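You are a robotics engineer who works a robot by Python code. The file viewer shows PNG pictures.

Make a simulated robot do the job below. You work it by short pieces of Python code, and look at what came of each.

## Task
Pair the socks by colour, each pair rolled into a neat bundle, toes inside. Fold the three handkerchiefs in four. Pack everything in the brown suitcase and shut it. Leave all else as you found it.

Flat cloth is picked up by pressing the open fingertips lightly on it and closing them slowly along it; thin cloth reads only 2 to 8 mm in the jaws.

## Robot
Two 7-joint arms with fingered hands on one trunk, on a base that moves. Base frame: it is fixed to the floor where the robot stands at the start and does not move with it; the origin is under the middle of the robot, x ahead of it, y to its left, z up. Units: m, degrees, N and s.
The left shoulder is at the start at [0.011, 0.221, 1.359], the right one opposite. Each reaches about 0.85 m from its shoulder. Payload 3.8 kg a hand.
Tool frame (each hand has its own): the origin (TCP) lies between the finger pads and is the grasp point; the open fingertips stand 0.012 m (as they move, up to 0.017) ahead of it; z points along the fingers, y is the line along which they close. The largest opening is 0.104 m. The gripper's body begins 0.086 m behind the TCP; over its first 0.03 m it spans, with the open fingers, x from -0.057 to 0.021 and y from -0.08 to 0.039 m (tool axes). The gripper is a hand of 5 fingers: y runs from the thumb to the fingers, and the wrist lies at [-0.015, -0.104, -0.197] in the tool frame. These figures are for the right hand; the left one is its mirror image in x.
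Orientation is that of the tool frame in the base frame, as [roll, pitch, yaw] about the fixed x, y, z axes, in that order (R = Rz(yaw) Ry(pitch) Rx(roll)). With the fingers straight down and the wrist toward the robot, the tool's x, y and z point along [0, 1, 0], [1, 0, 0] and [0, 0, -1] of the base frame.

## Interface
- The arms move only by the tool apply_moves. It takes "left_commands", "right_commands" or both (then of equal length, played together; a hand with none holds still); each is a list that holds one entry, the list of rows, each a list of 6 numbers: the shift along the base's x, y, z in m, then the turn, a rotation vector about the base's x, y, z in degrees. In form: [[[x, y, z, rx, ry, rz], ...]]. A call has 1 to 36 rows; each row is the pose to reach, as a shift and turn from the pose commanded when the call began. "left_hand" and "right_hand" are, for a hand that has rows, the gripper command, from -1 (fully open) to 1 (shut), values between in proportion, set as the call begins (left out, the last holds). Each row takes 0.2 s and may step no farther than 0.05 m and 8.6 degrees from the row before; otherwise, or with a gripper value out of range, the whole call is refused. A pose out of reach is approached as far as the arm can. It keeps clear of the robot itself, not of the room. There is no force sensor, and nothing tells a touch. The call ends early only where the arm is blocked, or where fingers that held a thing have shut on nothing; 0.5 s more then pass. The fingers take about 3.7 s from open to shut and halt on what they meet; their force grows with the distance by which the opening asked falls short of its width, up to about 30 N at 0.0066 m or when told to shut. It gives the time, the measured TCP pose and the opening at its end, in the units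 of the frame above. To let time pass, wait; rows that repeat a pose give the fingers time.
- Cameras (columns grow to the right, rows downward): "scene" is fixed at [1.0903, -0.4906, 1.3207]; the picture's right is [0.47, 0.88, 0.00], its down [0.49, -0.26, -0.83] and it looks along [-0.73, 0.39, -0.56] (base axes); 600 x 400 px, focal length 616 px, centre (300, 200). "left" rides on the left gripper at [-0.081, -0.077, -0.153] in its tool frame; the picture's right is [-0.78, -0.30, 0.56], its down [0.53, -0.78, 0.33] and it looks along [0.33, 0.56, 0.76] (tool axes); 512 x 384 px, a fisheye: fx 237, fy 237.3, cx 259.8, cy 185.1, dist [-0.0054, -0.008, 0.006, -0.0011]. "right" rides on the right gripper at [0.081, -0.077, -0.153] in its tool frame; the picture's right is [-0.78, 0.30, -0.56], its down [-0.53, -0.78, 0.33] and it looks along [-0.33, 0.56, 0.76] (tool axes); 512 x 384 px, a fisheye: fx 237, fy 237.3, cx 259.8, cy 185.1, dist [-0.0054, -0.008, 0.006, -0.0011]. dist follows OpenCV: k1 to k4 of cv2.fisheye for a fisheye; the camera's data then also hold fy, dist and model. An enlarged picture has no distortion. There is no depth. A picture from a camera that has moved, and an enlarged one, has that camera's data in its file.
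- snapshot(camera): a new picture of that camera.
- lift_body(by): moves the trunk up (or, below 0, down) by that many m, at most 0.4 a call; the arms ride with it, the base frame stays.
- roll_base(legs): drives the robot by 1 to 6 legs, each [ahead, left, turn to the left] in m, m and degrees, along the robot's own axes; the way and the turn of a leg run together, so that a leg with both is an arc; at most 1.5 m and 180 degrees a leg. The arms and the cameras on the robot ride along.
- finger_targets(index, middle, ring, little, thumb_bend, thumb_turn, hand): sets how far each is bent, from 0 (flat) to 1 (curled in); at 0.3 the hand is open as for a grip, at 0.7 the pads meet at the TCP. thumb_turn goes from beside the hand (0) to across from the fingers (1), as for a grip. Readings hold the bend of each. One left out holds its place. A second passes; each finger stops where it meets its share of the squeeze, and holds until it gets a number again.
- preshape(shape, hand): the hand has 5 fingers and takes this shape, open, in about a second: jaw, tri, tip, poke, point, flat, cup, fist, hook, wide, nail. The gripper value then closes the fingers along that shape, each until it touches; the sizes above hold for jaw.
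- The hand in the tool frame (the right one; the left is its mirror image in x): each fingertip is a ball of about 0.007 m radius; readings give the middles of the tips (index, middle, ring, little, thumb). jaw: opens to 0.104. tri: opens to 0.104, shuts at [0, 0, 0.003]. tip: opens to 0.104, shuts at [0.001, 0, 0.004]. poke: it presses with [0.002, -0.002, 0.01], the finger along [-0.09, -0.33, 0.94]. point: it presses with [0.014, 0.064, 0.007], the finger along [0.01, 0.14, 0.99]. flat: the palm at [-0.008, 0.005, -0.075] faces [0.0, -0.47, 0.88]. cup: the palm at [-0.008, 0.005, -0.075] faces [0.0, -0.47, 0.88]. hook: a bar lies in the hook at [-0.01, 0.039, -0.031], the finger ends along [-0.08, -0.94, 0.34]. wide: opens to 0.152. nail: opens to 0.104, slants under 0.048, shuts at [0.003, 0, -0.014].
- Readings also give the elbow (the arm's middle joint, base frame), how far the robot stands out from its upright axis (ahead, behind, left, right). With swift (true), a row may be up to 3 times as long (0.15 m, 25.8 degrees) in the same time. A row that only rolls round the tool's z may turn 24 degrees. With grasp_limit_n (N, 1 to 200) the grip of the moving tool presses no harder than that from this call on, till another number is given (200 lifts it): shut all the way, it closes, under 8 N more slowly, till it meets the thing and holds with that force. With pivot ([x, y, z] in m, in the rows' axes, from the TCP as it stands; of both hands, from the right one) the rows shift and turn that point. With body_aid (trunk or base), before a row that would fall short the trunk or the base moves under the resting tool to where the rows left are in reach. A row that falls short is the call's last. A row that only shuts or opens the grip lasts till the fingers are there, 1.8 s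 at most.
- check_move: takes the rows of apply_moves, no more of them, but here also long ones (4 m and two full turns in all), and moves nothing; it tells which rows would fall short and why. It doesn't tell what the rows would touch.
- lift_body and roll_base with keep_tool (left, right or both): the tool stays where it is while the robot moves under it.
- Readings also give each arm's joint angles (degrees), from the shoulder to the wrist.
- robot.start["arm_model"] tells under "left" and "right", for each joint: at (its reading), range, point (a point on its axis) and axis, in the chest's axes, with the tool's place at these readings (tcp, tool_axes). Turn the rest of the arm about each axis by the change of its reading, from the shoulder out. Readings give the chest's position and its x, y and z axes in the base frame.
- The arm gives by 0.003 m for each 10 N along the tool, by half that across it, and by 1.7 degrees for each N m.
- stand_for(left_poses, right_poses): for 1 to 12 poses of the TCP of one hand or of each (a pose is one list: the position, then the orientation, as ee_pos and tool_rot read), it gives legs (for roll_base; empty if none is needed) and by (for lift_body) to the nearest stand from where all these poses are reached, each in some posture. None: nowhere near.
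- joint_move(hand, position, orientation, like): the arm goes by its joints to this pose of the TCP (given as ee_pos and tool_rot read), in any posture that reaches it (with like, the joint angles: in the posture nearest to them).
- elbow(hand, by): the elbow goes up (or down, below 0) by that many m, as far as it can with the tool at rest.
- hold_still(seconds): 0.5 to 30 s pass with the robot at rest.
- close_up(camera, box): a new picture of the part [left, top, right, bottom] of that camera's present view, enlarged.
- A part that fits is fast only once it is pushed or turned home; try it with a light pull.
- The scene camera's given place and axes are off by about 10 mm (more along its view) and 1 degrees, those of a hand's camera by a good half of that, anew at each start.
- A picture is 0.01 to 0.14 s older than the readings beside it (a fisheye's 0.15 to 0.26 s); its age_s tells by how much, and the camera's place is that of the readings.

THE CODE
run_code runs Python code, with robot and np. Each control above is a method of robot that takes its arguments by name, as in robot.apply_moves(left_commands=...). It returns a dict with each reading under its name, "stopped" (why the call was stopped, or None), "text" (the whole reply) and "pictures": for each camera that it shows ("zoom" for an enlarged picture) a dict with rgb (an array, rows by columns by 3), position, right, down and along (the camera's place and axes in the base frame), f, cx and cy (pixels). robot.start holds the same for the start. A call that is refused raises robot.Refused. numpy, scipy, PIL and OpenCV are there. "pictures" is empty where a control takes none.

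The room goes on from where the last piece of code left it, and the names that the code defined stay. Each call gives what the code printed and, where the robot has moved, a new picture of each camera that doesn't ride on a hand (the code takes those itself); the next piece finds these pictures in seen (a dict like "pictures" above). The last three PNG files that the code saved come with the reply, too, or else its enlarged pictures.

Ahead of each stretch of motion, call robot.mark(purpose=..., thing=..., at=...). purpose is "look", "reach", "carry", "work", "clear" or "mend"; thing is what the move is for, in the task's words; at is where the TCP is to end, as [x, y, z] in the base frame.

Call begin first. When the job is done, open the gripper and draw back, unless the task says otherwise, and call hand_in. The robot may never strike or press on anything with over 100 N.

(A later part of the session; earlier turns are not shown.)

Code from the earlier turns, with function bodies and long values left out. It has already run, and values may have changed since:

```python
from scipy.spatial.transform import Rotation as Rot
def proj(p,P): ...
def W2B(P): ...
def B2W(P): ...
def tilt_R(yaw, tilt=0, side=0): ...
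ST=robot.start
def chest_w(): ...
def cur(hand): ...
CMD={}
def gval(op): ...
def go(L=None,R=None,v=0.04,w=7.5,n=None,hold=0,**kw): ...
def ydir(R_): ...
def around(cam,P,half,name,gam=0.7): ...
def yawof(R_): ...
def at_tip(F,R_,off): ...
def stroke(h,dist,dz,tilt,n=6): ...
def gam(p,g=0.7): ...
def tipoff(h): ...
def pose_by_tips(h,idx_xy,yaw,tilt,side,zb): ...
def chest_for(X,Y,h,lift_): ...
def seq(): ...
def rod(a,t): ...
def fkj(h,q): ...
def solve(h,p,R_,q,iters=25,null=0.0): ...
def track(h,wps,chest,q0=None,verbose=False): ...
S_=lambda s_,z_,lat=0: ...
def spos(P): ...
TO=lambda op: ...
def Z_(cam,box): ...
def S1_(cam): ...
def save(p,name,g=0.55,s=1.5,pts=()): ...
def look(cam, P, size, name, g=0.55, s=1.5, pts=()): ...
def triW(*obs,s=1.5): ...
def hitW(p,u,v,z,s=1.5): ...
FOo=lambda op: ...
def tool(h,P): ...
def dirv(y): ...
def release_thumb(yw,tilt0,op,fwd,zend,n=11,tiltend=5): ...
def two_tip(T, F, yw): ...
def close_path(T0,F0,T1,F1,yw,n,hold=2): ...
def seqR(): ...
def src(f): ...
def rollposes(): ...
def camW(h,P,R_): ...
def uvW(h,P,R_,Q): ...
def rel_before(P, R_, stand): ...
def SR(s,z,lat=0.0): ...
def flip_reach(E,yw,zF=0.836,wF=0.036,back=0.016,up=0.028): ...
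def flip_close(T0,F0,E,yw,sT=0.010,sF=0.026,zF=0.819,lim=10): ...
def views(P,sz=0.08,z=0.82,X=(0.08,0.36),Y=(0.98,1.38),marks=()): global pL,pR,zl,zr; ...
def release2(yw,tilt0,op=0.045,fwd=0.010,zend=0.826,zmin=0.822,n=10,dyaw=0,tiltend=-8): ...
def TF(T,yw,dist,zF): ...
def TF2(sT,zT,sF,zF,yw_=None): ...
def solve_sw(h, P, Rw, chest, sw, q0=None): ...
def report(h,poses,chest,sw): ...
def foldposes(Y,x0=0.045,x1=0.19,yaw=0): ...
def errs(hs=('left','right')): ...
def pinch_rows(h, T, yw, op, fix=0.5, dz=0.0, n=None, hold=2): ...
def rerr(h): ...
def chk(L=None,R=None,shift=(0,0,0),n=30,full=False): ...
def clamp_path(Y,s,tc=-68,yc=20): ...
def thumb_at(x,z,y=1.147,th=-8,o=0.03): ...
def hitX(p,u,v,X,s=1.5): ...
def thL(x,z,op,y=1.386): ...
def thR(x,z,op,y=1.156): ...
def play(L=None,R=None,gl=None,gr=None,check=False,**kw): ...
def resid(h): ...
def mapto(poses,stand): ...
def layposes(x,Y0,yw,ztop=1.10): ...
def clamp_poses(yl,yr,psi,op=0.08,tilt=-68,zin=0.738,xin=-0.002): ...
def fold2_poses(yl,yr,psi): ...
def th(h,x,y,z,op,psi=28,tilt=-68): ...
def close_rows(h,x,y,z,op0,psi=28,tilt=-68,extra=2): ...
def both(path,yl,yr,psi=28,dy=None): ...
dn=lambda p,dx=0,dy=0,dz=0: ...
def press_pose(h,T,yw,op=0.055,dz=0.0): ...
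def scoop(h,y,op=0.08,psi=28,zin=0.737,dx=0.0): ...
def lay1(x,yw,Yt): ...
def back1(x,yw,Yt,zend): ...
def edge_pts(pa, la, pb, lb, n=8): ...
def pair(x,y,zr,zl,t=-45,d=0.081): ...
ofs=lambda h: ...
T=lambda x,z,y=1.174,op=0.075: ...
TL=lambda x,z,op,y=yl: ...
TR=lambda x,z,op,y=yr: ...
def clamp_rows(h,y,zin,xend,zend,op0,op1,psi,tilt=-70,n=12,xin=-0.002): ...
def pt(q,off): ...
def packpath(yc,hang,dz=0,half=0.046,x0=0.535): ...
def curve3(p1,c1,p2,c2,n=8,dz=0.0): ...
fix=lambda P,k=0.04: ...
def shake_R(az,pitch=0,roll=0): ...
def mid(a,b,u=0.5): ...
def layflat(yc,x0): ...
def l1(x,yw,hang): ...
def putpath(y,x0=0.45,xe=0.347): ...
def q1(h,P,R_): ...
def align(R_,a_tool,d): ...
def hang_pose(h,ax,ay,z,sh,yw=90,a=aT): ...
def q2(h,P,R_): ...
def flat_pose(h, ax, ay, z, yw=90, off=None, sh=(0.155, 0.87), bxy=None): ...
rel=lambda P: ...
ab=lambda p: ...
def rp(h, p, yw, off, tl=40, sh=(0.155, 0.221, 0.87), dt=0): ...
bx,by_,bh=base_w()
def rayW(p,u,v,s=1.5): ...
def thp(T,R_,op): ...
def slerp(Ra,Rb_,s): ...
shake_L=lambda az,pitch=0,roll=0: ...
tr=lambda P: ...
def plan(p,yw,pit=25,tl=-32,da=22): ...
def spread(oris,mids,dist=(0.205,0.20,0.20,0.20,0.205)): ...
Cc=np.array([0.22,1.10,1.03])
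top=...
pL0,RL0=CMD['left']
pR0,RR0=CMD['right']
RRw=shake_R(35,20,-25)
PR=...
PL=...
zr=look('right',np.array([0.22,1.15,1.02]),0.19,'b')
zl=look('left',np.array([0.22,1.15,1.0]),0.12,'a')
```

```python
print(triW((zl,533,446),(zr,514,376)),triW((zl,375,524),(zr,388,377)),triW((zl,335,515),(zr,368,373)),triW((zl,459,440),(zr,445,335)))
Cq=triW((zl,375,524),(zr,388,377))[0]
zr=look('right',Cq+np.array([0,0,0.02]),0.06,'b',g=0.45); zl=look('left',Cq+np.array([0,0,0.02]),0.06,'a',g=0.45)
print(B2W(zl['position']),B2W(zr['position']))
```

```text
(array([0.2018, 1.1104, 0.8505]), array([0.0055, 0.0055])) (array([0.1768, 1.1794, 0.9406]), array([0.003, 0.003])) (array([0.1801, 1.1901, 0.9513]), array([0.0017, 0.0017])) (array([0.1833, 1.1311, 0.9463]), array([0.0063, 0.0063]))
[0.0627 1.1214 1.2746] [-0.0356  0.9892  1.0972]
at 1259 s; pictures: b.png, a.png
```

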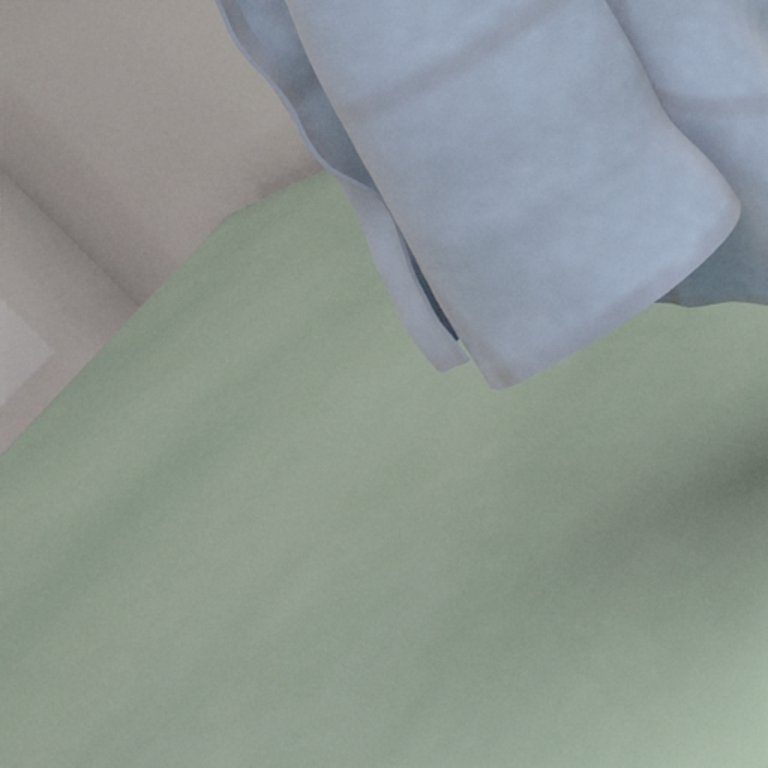

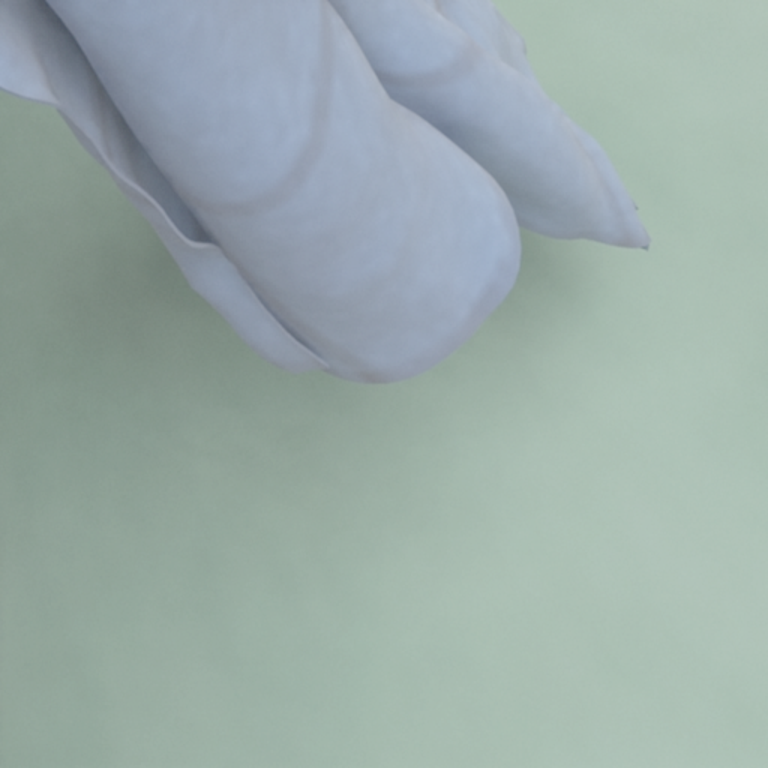

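```python
for yw,tl,sd in ((35,-20,30),(30,-25,25),(25,-20,20)):
    PL=[(np.array([0.215,1.18,1.19]),tilt_R(yw,tl,sd))]
    t=chk(PL,None); print(yw,tl,sd,t[:150])
    if t.startswith('every'): break
if t.startswith('every'):
    r=go(PL,None,w=4.5); robot.hold_still(seconds=1.5)
zr=look('right',np.array([0.21,1.17,1.01]),0.16,'b'); zl=look('left',np.array([0.21,1.17,1.0]),0.11,'a')
print(B2W(zl['position']),B2W(zr['position']))
```

```text
35 -20 30 every row is in reach
t1262.5 left [0.2172 1.1791 1.1894] err [ 0.0022 -0.0009 -0.0006] 0.2 deg open 0.0 q [113.7, 6.9, -103.1, 67.2, 52.4, -115.3, 73.9]
[0.2159 1.0048 1.2461] [-0.0356  0.9892  1.0972]
at 1264 s; pictures: scene, b.png, a.png
```

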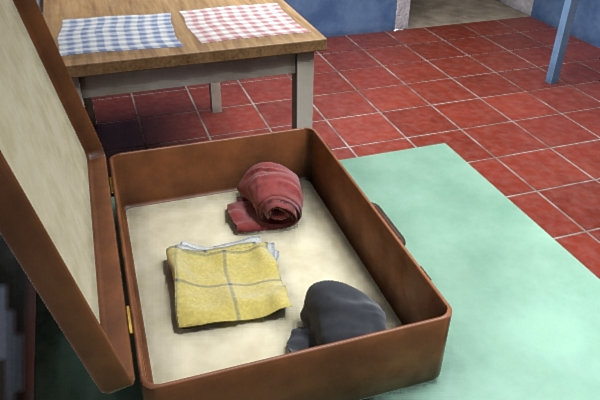

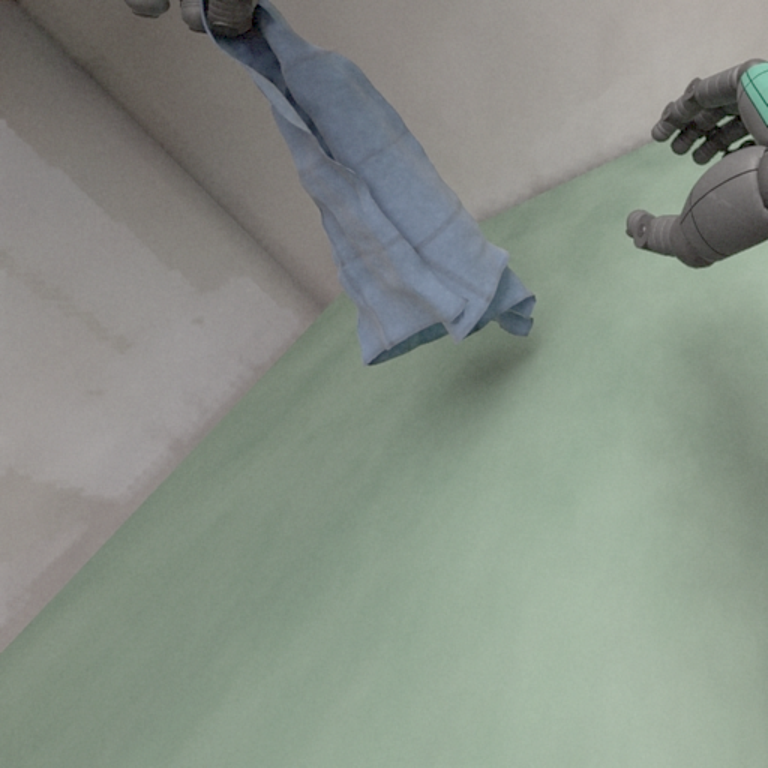

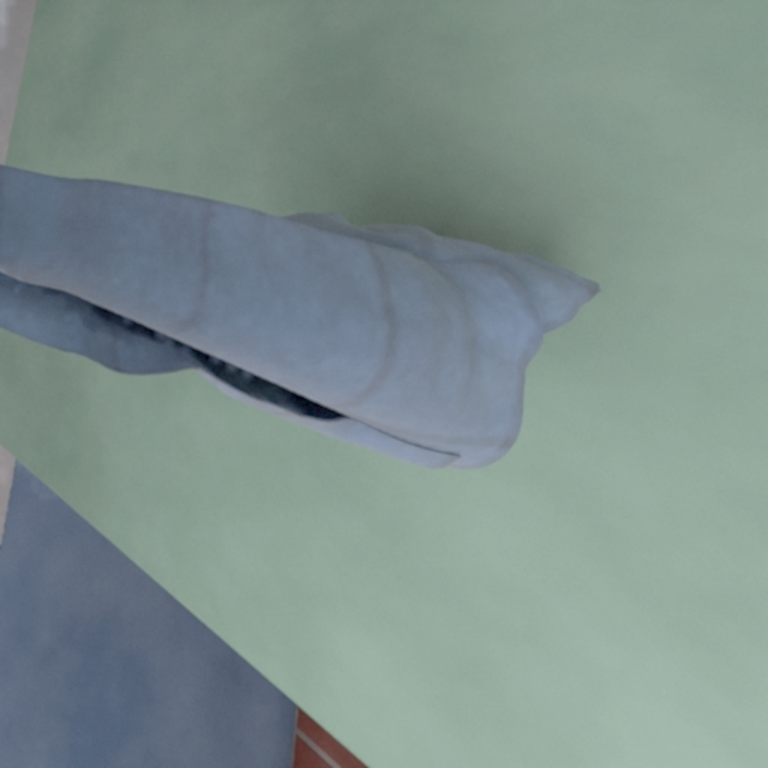

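```python
C3=triW((zl,460,456),(zr,466,303)); print(C3)
zr=look('right',C3[0]+np.array([0.01,0,-0.005]),0.05,'b',g=0.45); zl=look('left',C3[0]+np.array([0.02,0,-0.005]),0.05,'a',g=0.45)
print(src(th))
```

```text
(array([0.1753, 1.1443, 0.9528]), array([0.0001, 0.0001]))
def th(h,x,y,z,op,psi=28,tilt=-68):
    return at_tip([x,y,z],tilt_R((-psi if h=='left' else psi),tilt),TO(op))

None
at 1264 s; pictures: b.png, a.png
```

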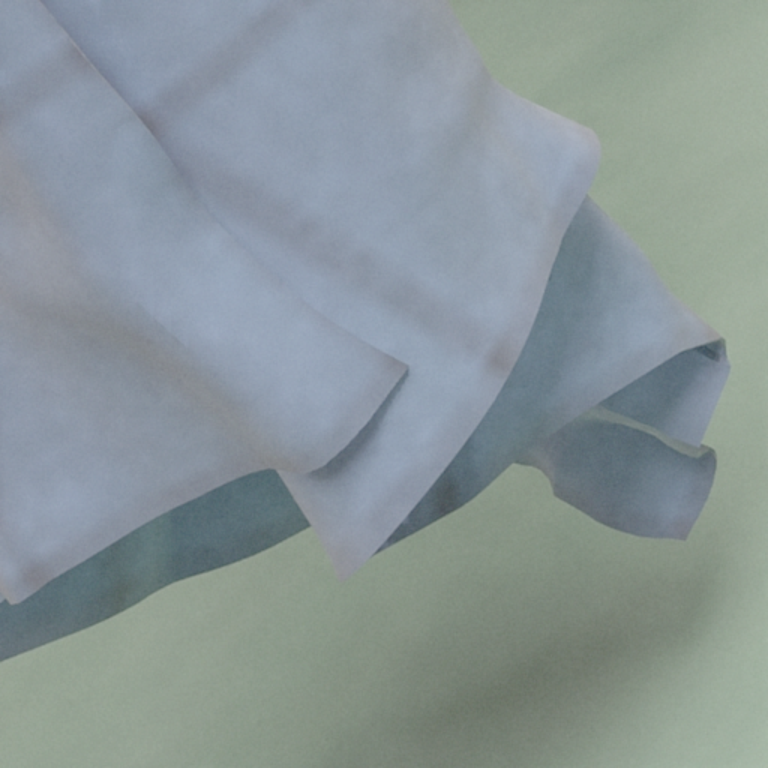

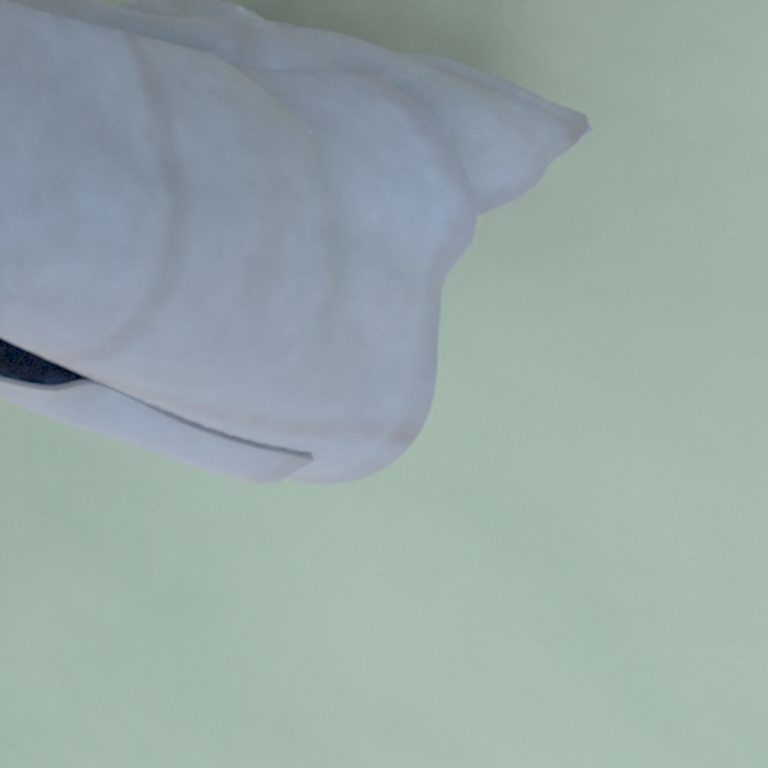

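```python
print('line end',triW((zr,503,365),(zl,403,436)))
print('c3',triW((zr,408,366),(zl,313,457)),'c3 bend',triW((zr,305,473),(zl,268,482)))
E=curve3(zr,[(342,580),(400,517),(470,432),(510,375),(535,325),(552,275),(580,205),(598,165)],zl,[(230,465),(290,480),(340,483),(385,467),(415,438),(433,395),(438,340),(442,290),(470,245),(478,215)],n=9)
print(E.round(4))
o,d=rayW(zr,342,580)
for t in (0.30,0.31,0.32,0.33): print((o+t*d).round(4),((proj(zl,W2B(o+t*d))+0.5)*1.5).round())
print('bottom',triW((zr,722,345),(zl,588,125)))
```

```text
line end (array([0.1833, 1.1371, 0.9399]), array([0.0014, 0.0014]))
c3 (array([0.1759, 1.1429, 0.9529]), array([0.0012, 0.0012])) c3 bend (array([0.167 , 1.1537, 0.9496]), array([0.002, 0.002]))
[[ 0.1661  1.1611  0.9305  0.      7.    ]
 [ 0.1681  1.1542  0.9328  0.0004 14.    ]
 [ 0.1715  1.1478  0.9344  0.0002 22.    ]
 [ 0.1763  1.1425  0.9354  0.     29.    ]
 [ 0.1834  1.1386  0.9355  0.0002 37.    ]
 [ 0.1956  1.1376  0.9335  0.     50.    ]
 [ 0.209   1.1374  0.933   0.     64.    ]
 [ 0.2165  1.1329  0.9369  0.0002 72.    ]
 [ 0.2234  1.1285  0.9414  0.0026 79.    ]]
[0.1577 1.1539 0.9375] [290. 540.]
[0.1641 1.1594 0.9321] [273. 489.]
[0.1705 1.1649 0.9268] [257. 442.]
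[0.177  1.1704 0.9215] [243. 397.]
bottom (array([0.2476, 1.1417, 0.8728]), array([0.0012, 0.0012]))
at 1264 s; pictures: none, as the robot has not moved
```

```python
for z in (1.19,1.16):
  for yw,tl,sd in ((90,22,0),(75,22,0),(60,20,0),(90,30,-10),(100,30,0)):
    PL=[(np.array([0.205,1.19,z]),tilt_R((35+yw)/2,0,8)),(np.array([0.19,1.20,z]),tilt_R(yw,tl,sd))]
    print(z,yw,tl,sd,chk(PL,None)[:200],track('left',[CMD['left']]+PL,chest_for(bx,by_,0,0.0)))
```

```text
1.19 90 22 0 every row is in reach (np.float64(0.0), np.float64(11.1), np.float64(1.41))
1.19 75 22 0 every row is in reach (np.float64(0.0), np.float64(11.1), np.float64(1.41))
1.19 60 20 0 every row is in reach (np.float64(0.0), np.float64(11.1), np.float64(1.41))
1.19 90 30 -10 every row is in reach (np.float64(0.0), np.float64(11.1), np.float64(1.41))
1.19 100 30 0 every row is in reach (np.float64(0.0), np.float64(10.6), np.float64(1.41))
1.16 90 22 0 every row is in reach (np.float64(0.0), np.float64(11.1), np.float64(1.41))
1.16 75 22 0 every row is in reach (np.float64(0.0), np.float64(11.1), np.float64(1.4))
1.16 60 20 0 every row is in reach (np.float64(0.0), np.float64(11.1), np.float64(1.4))
1.16 90 30 -10 every row is in reach (np.float64(0.0), np.float64(11.1), np.float64(1.4))
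1.16 100 30 0 every row is in reach (np.float64(0.0), np.float64(10.8), np.float64(1.4))
at 1264 s; pictures: scene
```

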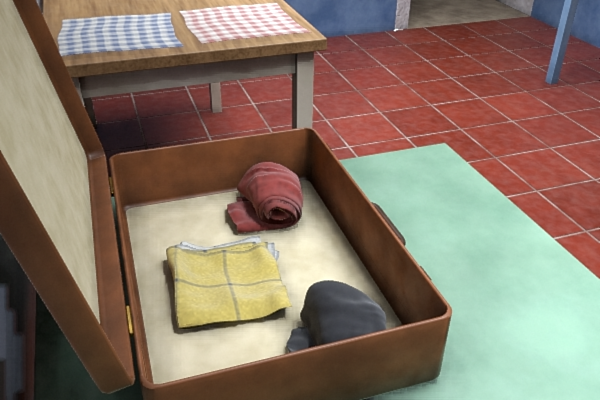

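```python
PL=[(np.array([0.205,1.18,1.19]),tilt_R(58,2,10)),(np.array([0.20,1.17,1.19]),tilt_R(85,25,0))]
r=go(PL,None,w=4.5); robot.hold_still(seconds=1.5)
zr=look('right',np.array([0.20,1.17,1.01]),0.16,'b'); zl=look('left',np.array([0.20,1.17,1.0]),0.11,'a')
print(B2W(zl['position']),B2W(zr['position']))
```

```text
t1267.8 left [0.2013 1.1697 1.1891] err [ 0.0013 -0.0003 -0.0009] 0.1 deg open 0.0 q [117.4, 19.4, -97.8, 58.6, 98.8, -108.4, 122.5]
[0.2795 1.1599 1.3545] [-0.0356  0.9892  1.0972]
at 1269 s; pictures: scene, b.png, a.png
```

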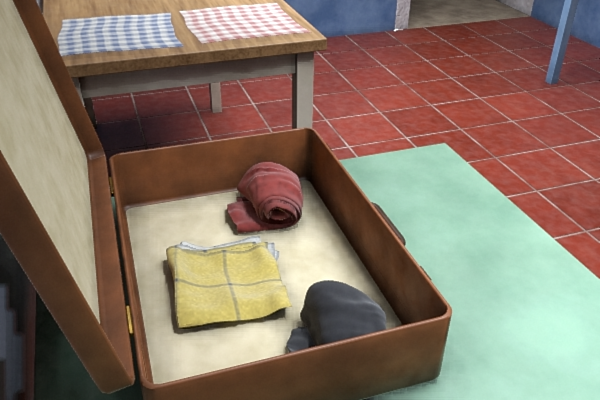

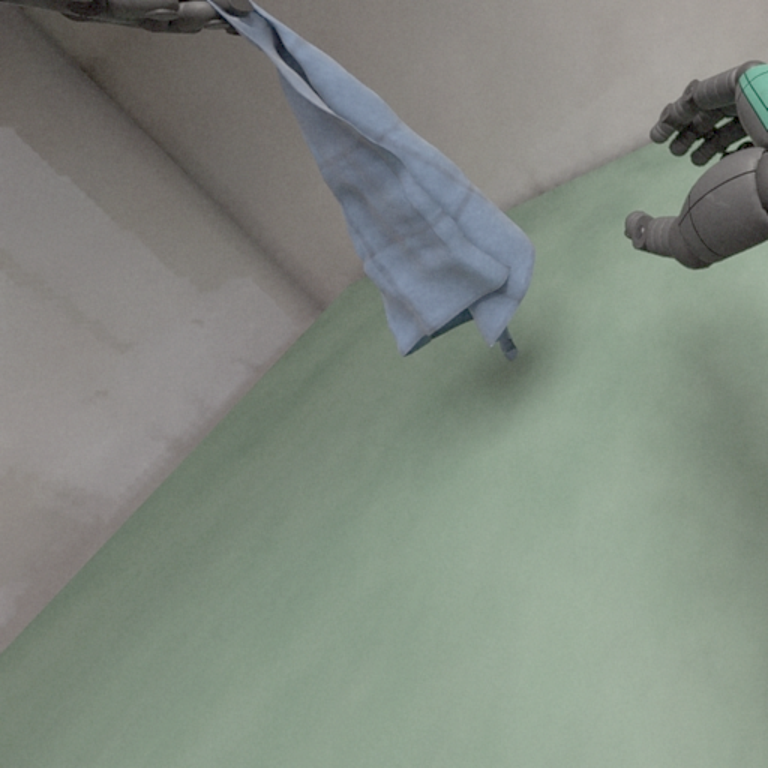

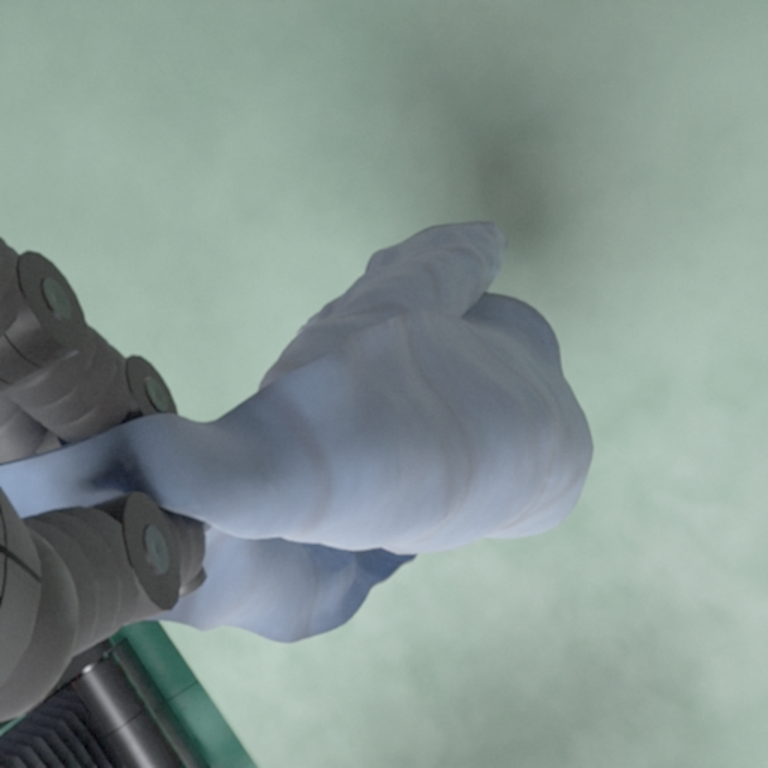

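```python
o,d=rayW(zr,492,346)
for t in (0.28,0.30,0.32,0.34): P=o+t*d; print(P.round(4),np.linalg.norm(P-cur('left')[0]).round(3),((proj(zl,W2B(P))+0.5)*1.5).round())
print('c3',triW((zr,509,268),(zl,416,555)))
Cq=o+0.31*d
zr=look('right',Cq+np.array([0.01,0,0.015]),0.05,'b',g=0.45); zl=look('left',Cq+np.array([0.01,0,0.0]),0.06,'a',g=0.45)
```

```text
[0.1458 1.1261 0.9336] 0.265 [365. 547.]
[0.1587 1.1359 0.9219] 0.273 [383. 499.]
[0.1717 1.1456 0.9102] 0.281 [400. 453.]
[0.1847 1.1554 0.8986] 0.291 [417. 409.]
c3 (array([0.1718, 1.1107, 0.9643]), array([0.0073, 0.0073]))
at 1269 s; pictures: b.png, a.png
```

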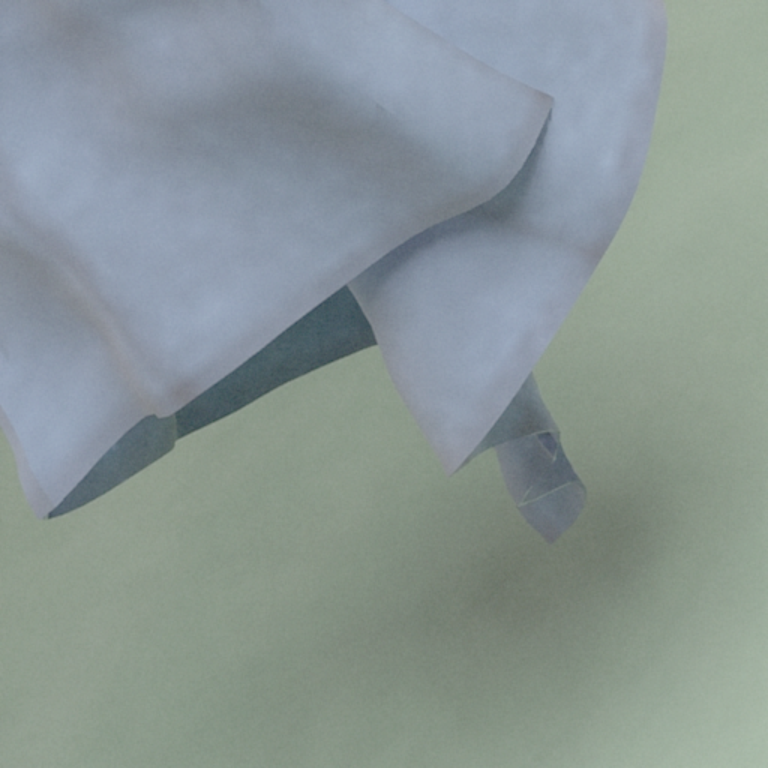

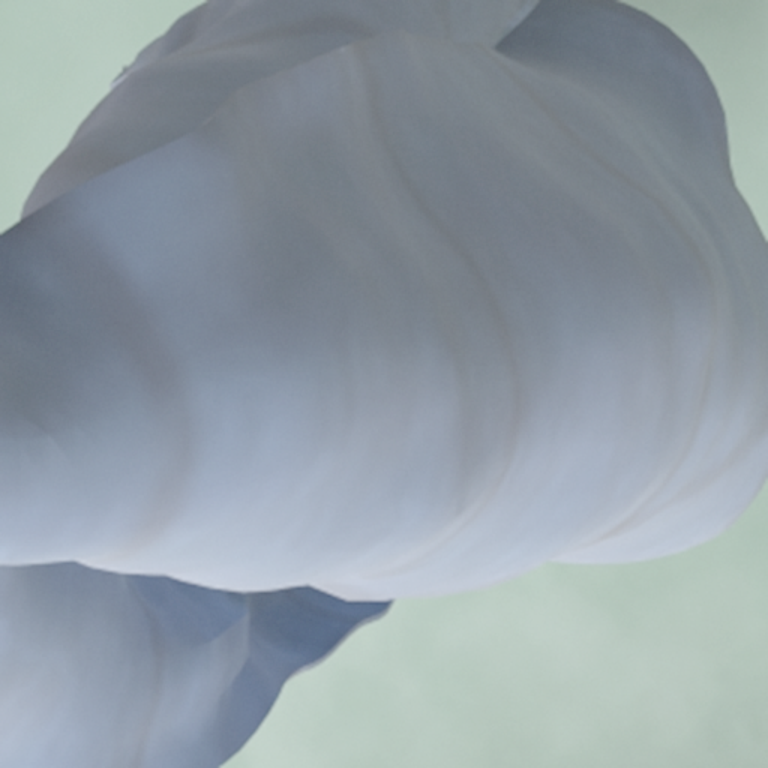

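```python
for yw,Y in ((115,1.12),(120,1.14),(110,1.10),(125,1.16)):
    Rz=Rot.from_euler('z',yw-85,degrees=True).as_matrix(); p=np.array([0.21,Y,1.19]); c=p+Rz@np.array([-0.055,-0.044,-0.255]); azf=-45+yw-85
    for azh in (azf+20,azf+35):
        Rr=shake_R(azh,5,-10); g=c+np.array([0,0,0.016])
        PR=[(np.array([0.10,1.01,0.97]),slerp(CMD['right'][1],Rr,0.6)),(g-0.07*dirv(azh-10),Rr),(g+0.025*dirv(azf),Rr)]
        PL=[(p,tilt_R(yw,25,0))]*3
        print(yw,Y,c.round(3),azf,azh,chk(PL,PR)[:230])
```

```text
115 1.12 [0.184 1.054 0.935] -15 5 every row is in reach
115 1.12 [0.184 1.054 0.935] -15 20 every row is in reach
120 1.14 [0.19  1.072 0.935] -10 10 every row is in reach
120 1.14 [0.19  1.072 0.935] -10 25 every row is in reach
110 1.1 [0.179 1.037 0.935] -20 0 every row is in reach
110 1.1 [0.179 1.037 0.935] -20 15 every row is in reach
125 1.16 [0.196 1.091 0.935] -5 15 every row is in reach
125 1.16 [0.196 1.091 0.935] -5 30 every row is in reach
at 1269 s; pictures: scene
```

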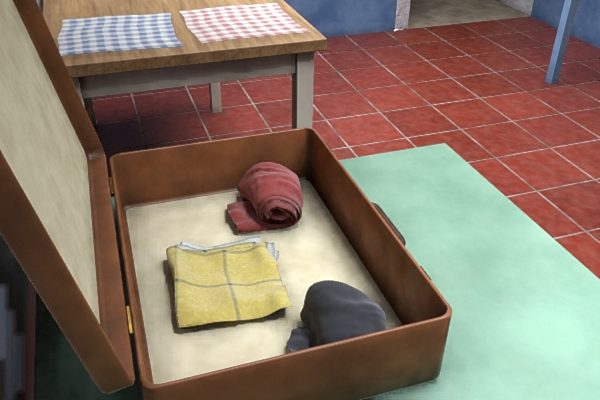

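```python
c=np.array([0.19,1.072,0.935])
r=go([(np.array([0.215,1.14,1.19]),tilt_R(120,25,0))],None,w=4); robot.hold_still(seconds=1.0)
z1=look('right',c+np.array([0,0.01,0.02]),0.06,'c',g=0.45)
Rr=shake_R(12,5,-10); g=c+np.array([0,0,0.016])
r=go(None,[(np.array([0.105,1.02,0.97]),slerp(CMD['right'][1],Rr,0.6)),(g-0.085*dirv(5),Rr)],v=0.015,w=5,gr=gval(0.032))
z2=look('right',c+np.array([0,0.01,0.02]),0.06,'b',g=0.45); zl=look('left',c+np.array([0,0.01,0.0]),0.08,'a',g=0.45)
print(B2W(z1['position']),B2W(z2['position']),B2W(zl['position']))
```

```text
t1271.6 left [0.2169 1.1393 1.1894] err [ 0.0019 -0.0007 -0.0006] 0.1 deg open 0.0 q [116.0, 7.2, -98.9, 41.5, 103.8, -113.4, 153.5]
t1275.3 right [0.1061 1.065  0.9504] err [ 0.0008  0.0004 -0.0006] 0.2 deg open 0.0319 q [26.4, 9.6, -73.5, 93.1, -67.7, -96.2, 168.4]
[-0.0356  0.9892  1.0972] [-0.0566  1.1203  1.0371] [0.2862 1.1764 1.3544]
at 1275 s; pictures: scene, c.png, b.png, a.png
```

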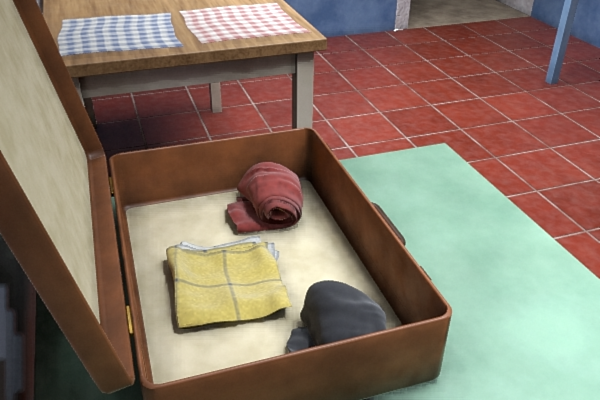

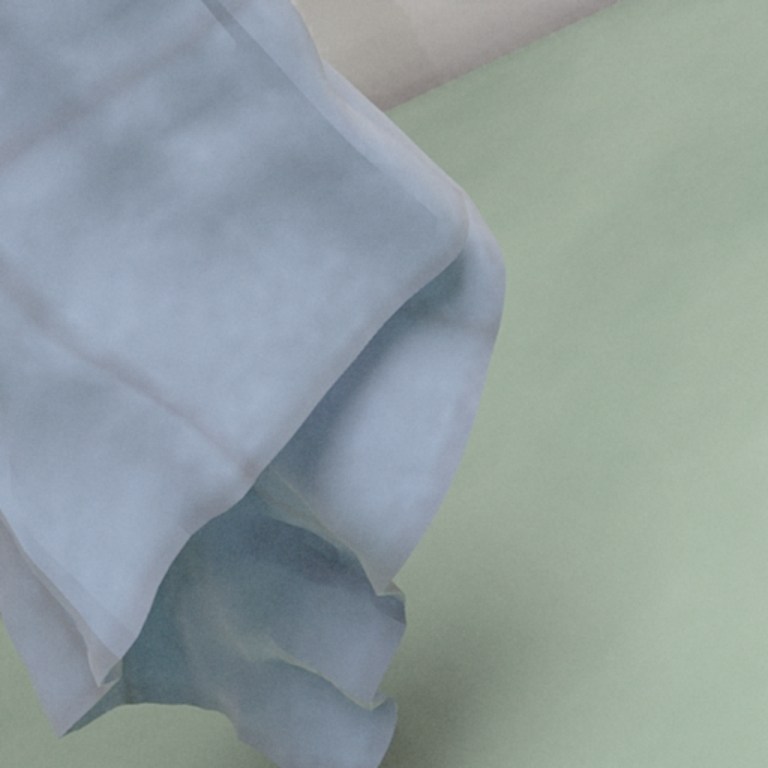

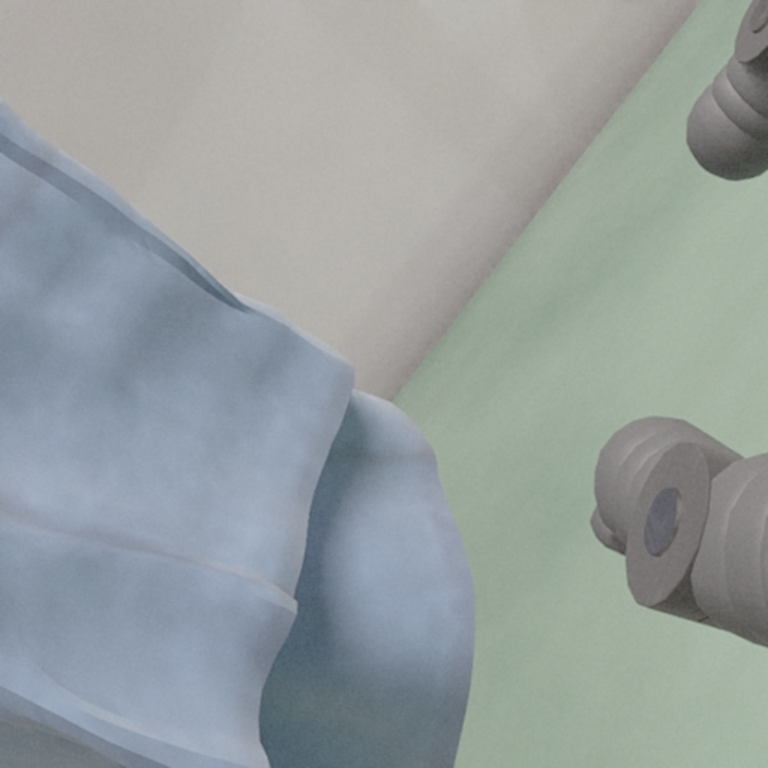

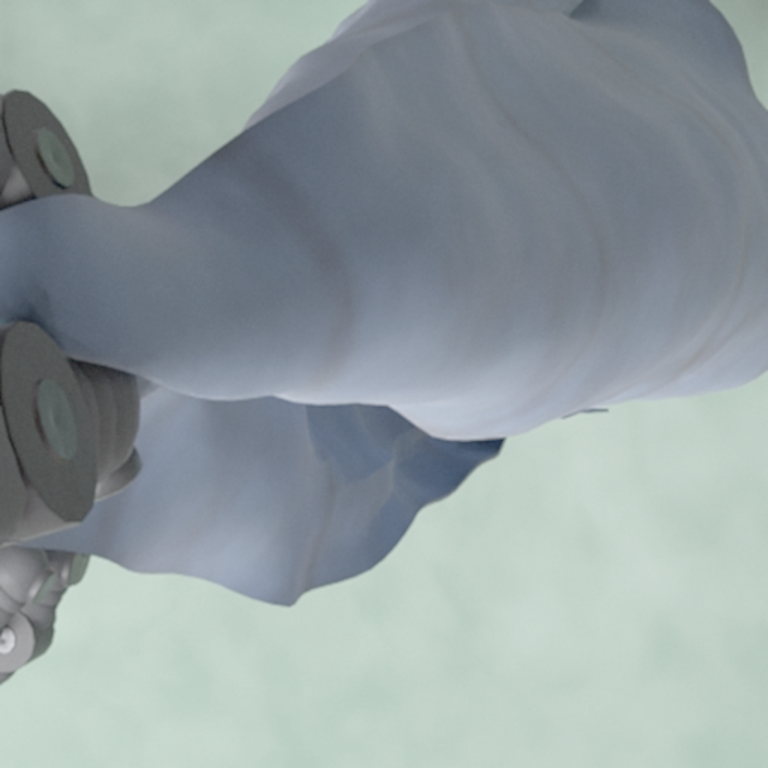

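```python
print('line3',triW((z1,250,478),(z2,296,603)),'c3',triW((z1,467,225),(z2,353,375)),'line1',triW((z1,497,333),(z2,436,460)))
z2=look('right',np.array([0.21,1.115,0.935]),0.07,'b',g=0.45)
```

```text
line3 (array([0.1944, 1.1201, 0.9445]), array([0.0004, 0.0004])) c3 (array([0.2413, 1.0816, 0.9461]), array([0.0001, 0.0001])) line1 (array([0.2327, 1.0849, 0.9246]), array([0., 0.]))
at 1275 s; pictures: b.png
```

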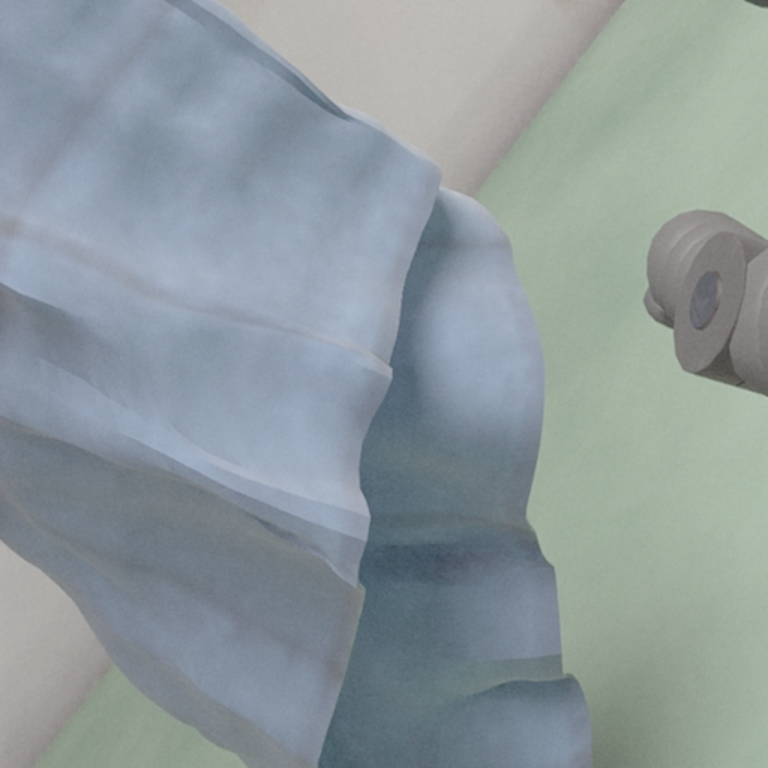

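```python
print('c1',triW((z1,381,596),(z2,530,520)))
RL=CMD['left'][1]; u=dirv(52)
b0=np.array([0.085,1.06,0])
PL=[(np.array([0.16,1.10,1.185]),RL),(np.array([0.085,1.04,1.16]),RL),(np.array([0.08,1.045,1.11]),RL)]
PL2=[(b0+0.07*u+np.array([0,0,1.05]),RL),(b0+0.16*u+np.array([0,0,0.97]),RL),(b0+0.235*u+np.array([0,0,0.905]),RL)]
Rw=tilt_R(45,-52)
PR=[(np.array([0.07,0.97,0.96]),slerp(CMD['right'][1],Rw,0.5)),(np.array([0.03,0.89,0.95]),Rw)]
print(chk([PL[0]]+PL+PL2,PR+[PR[-1]]*5))
zb=look('right',np.array([0.24,1.15,0.87]),0.06,'b',g=0.45)
for z in (0.85,0.86,0.87): print(z,[hitW(z1,385,765,z)])
```

```text
c1 (array([0.2184, 1.1265, 0.8896]), array([0.0001, 0.0001]))
every row is in reach
0.85 [array([0.2186, 1.1457, 0.85  ])]
0.86 [array([0.2084, 1.1394, 0.86  ])]
0.87 [array([0.1981, 1.1331, 0.87  ])]
at 1275 s; pictures: scene, b.png
```

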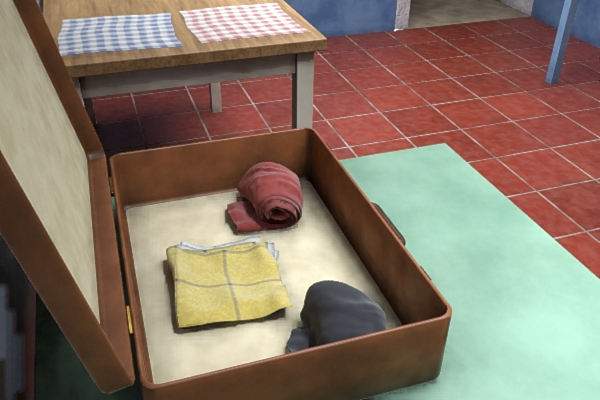

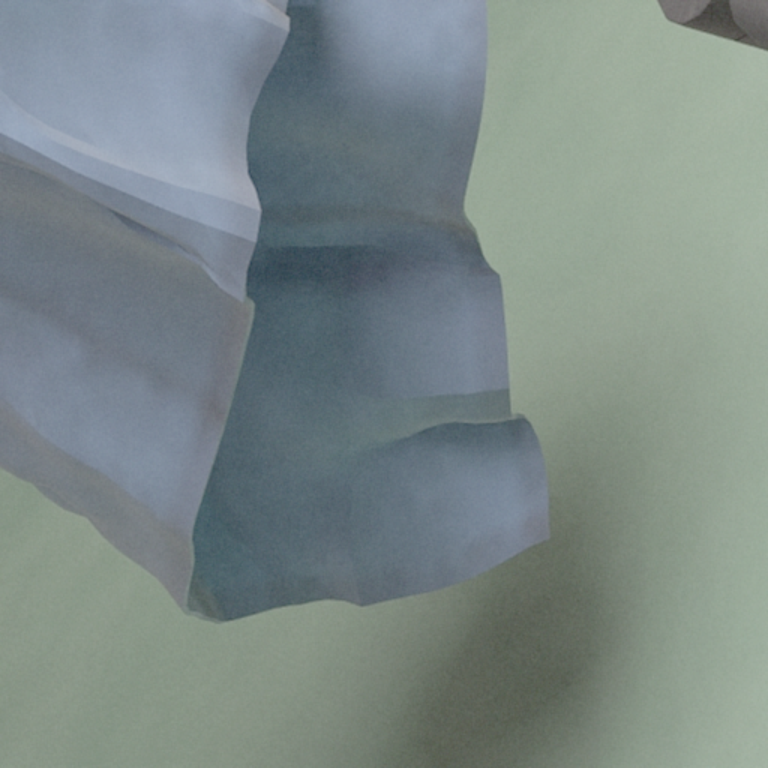

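```python
b0=np.array([0.07,1.04,0])
PL=[(np.array([0.17,1.11,1.188]),RL),(np.array([0.11,1.065,1.18]),RL),(b0+np.array([0,0,1.165]),RL)]
PL2=[(b0+a*u+np.array([0,0,z]),RL) for a,z in ((0.005,1.14),(0.045,1.095),(0.115,1.03),(0.195,0.965),(0.265,0.91))]
PR=[(np.array([0.07,0.97,0.96]),slerp(CMD['right'][1],Rw,0.45)),(np.array([0.035,0.89,0.95]),slerp(CMD['right'][1],Rw,0.8)),(np.array([0.02,0.87,0.94]),Rw)]
t=chk(PL+PL2,PR+[PR[-1]]*5); print(t)
if t.startswith('every'):
    go(PL,PR,v=0.014,w=6); go(PL2,None,v=0.016)
zr=look('right',np.array([0.14,1.13,0.83]),0.14,'b'); zl=look('left',np.array([0.14,1.13,0.82]),0.13,'a')
```

```text
right hand would fall short: row 30 (row 30: joint 3, 7 at its end (1 is at the shoulder); short by 0.006 m and 3.0 degrees; another posture of the arm reaches the last pose; with body_aid the robot looks for a place from which the rows are in reach)
at 1275 s; pictures: scene, b.png, a.png
```

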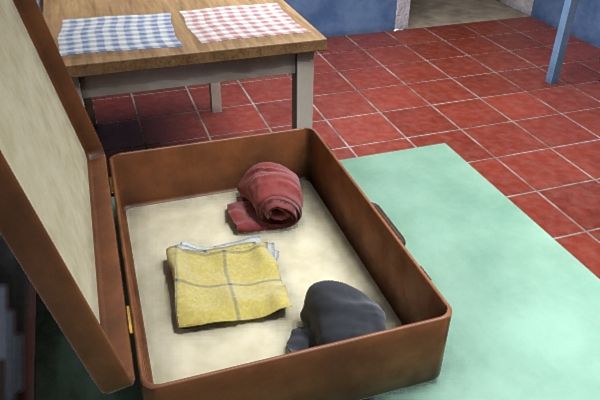

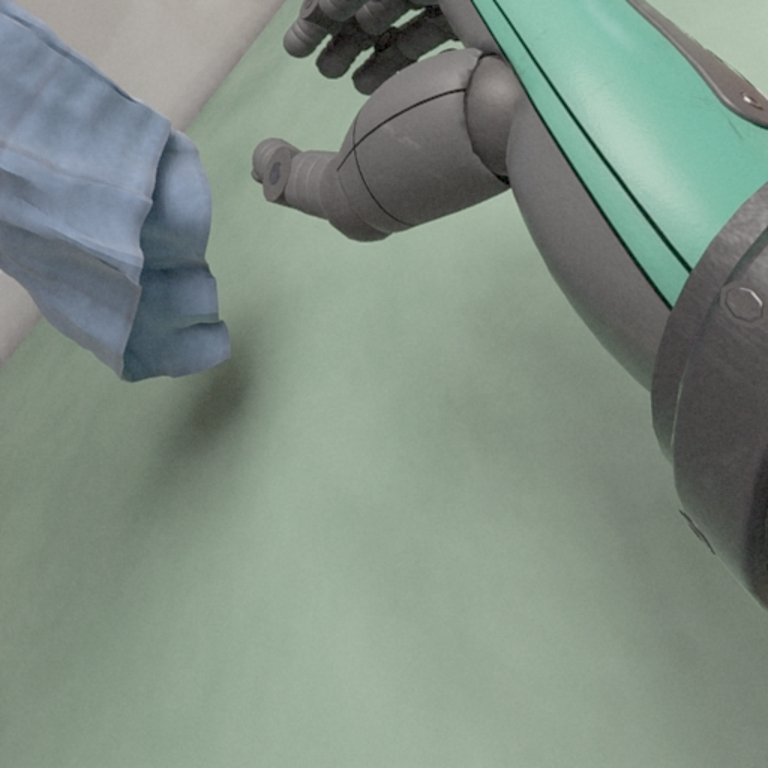

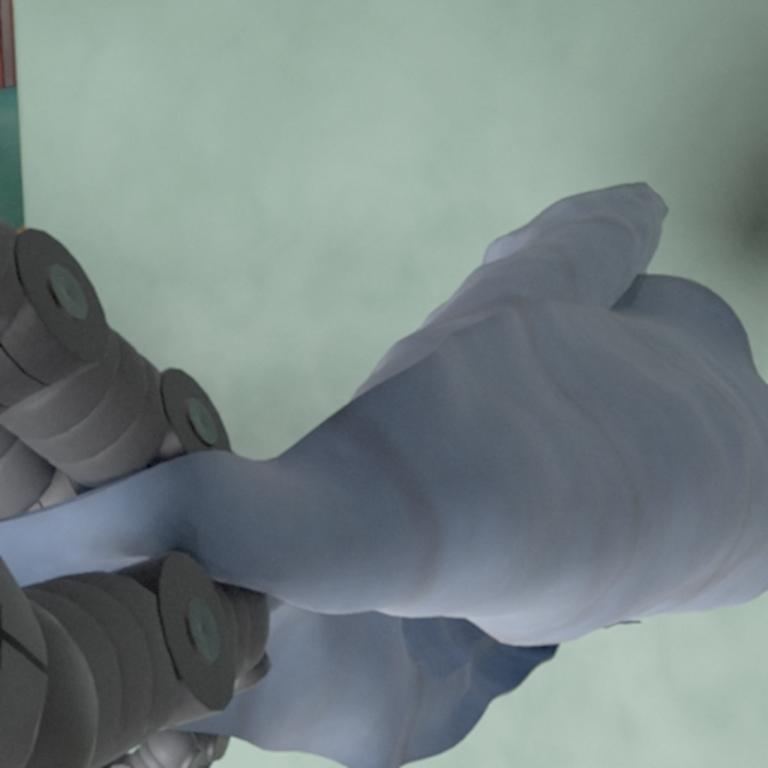

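```python
print(B2W(ST['right_elbow']))
R0=CMD['right'][1]
opts={'a':[(np.array([0.09,1.0,0.96]),slerp(R0,tilt_R(15,-60),0.6)),(np.array([0.06,0.92,0.95]),tilt_R(15,-60)),(np.array([0.03,0.88,0.94]),Rw)],
'b':[(np.array([0.10,0.99,0.96]),slerp(R0,Rw,0.45)),(np.array([0.08,0.92,0.95]),slerp(R0,Rw,0.8)),(np.array([0.06,0.89,0.94]),Rw)],
'c':[(np.array([0.10,0.98,0.96]),slerp(R0,tilt_R(30,-70),0.6)),(np.array([0.08,0.91,0.95]),tilt_R(30,-70)),(np.array([0.05,0.88,0.93]),tilt_R(45,-60))]}
for k,P in opts.items():
    print(k,chk(PL,P)[:220]); 
    print(track('right',[CMD['right']]+P,chest_w(),verbose=True))
```

```text
[-0.2236  0.8133  0.958 ]
a every row is in reach
[0.105 1.065 0.951] [  7.   0. -54.  93. -88. -78. 164.] 0.0 [-0.31  0.86  0.94]
[0.09 1.   0.96] [  4.  30. -52. 115. -86. -57. 129.] 0.0 [-0.33  0.71  0.96]
[0.06 0.92 0.95] [ -1.  59. -46. 127. -81. -45. 116.] 0.0 [-0.34  0.6   1.05]
[0.03 0.88 0.94] [  17.   84.  -59.  121. -123.  -33.  172.] 0.0335 [-0.32  0.55  1.18]
(np.float64(0.0335), np.float64(0.0), np.float64(0.93))
b every row is in reach
[0.105 1.065 0.951] [  7.   0. -54.  93. -88. -78. 164.] 0.0 [-0.31  0.86  0.94]
[0.1  0.99 0.96] [  6.  37. -50. 113. -88. -50. 152.] 0.0 [-0.32  0.68  0.98]
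[0.08 0.92 0.95] [  18.   69.  -58.  117. -102.  -36.  167.] 0.0 [-0.3   0.57  1.1 ]
[0.06 0.89 0.94] [  47.   80.  -87.  118. -119.  -32.  172.] 0.0294 [-0.29  0.55  1.17]
(np.float64(0.0294), np.float64(0.0), np.float64(0.93))
c every row is in reach
[0.105 1.065 0.951] [  7.   0. -54.  93. -88. -78. 164.] 0.0 [-0.31  0.86  0.94]
[0.1  0.98 0.96] [ 12.  39. -58. 109. -94. -59. 150.] 0.0 [-0.3   0.67  0.99]
[0.08 0.91 0.95] [  23.   66.  -68.  113. -106.  -51.  154.] 0.0 [-0.29  0.58  1.09]
[0.05 0.88 0.93] [  43.   78.  -89.  112. -123.  -46.  172.] 0.0318 [-0.29  0.55  1.16]
(np.float64(0.0318), np.float64(0.0), np.float64(0.93))
at 1275 s; pictures: scene
```

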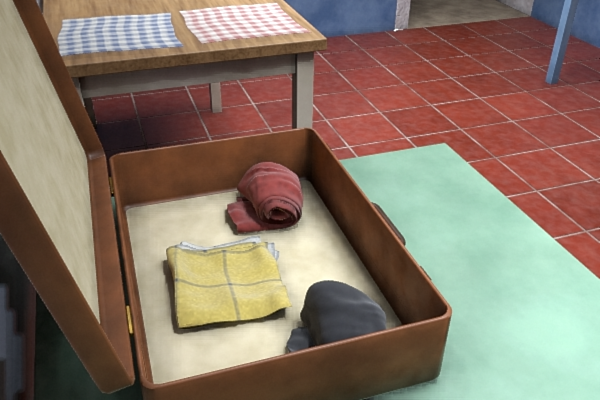

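```python
Rw=tilt_R(28,-30)
PR=[(np.array([0.10,1.0,0.96]),slerp(R0,tilt_R(15,-45),0.55)),(np.array([0.09,0.94,0.95]),tilt_R(15,-40)),(np.array([0.09,0.89,0.93]),Rw)]
print(track('right',[CMD['right']]+PR,chest_w(),verbose=True))
t=chk(PL+PL2,PR+[PR[-1]]*5); print(t)
if t.startswith('every'):
    go(PL,PR,v=0.014,w=6); go(PL2,None,v=0.016)
zr=look('right',np.array([0.14,1.13,0.83]),0.14,'b'); zl=look('left',np.array([0.14,1.13,0.82]),0.13,'a')
```

```text
[0.105 1.065 0.951] [  7.   0. -54.  93. -88. -78. 164.] 0.0 [-0.31  0.86  0.94]
[0.1  1.   0.96] [  2.  27. -46. 119. -72. -52. 119.] 0.0 [-0.33  0.72  0.96]
[0.09 0.94 0.95] [ 11.  55. -44. 132. -27. -45.  74.] 0.0 [-0.3   0.61  1.05]
[0.09 0.89 0.93] [ 21.  73. -47. 128.   0. -24.  65.] 0.0 [-0.29  0.56  1.13]
(np.float64(0.0), np.float64(7.9), np.float64(0.93))
every row is in reach
t1279.9 left [0.0714 1.0389 1.1644] err [ 0.0014 -0.0011 -0.0006] 0.4 deg open 0.0 q [146.2, 3.4, -129.2, 83.0, 147.3, -87.1, 172.5]
t1279.9 right [0.0909 0.8899 0.9294] err [ 0.0009 -0.0001 -0.0006] 0.1 deg open 0.0319 q [55.1, 77.1, -83.6, 127.3, -13.3, -24.4, 86.0]
t1285.2 left [0.2344 1.2485 0.9091] err [ 0.0012 -0.0003 -0.0009] 0.2 deg open 0.0 q [100.7, 20.4, -125.0, 55.2, 109.1, -78.3, 149.8]
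at 1286 s; pictures: scene, b.png, a.png
```

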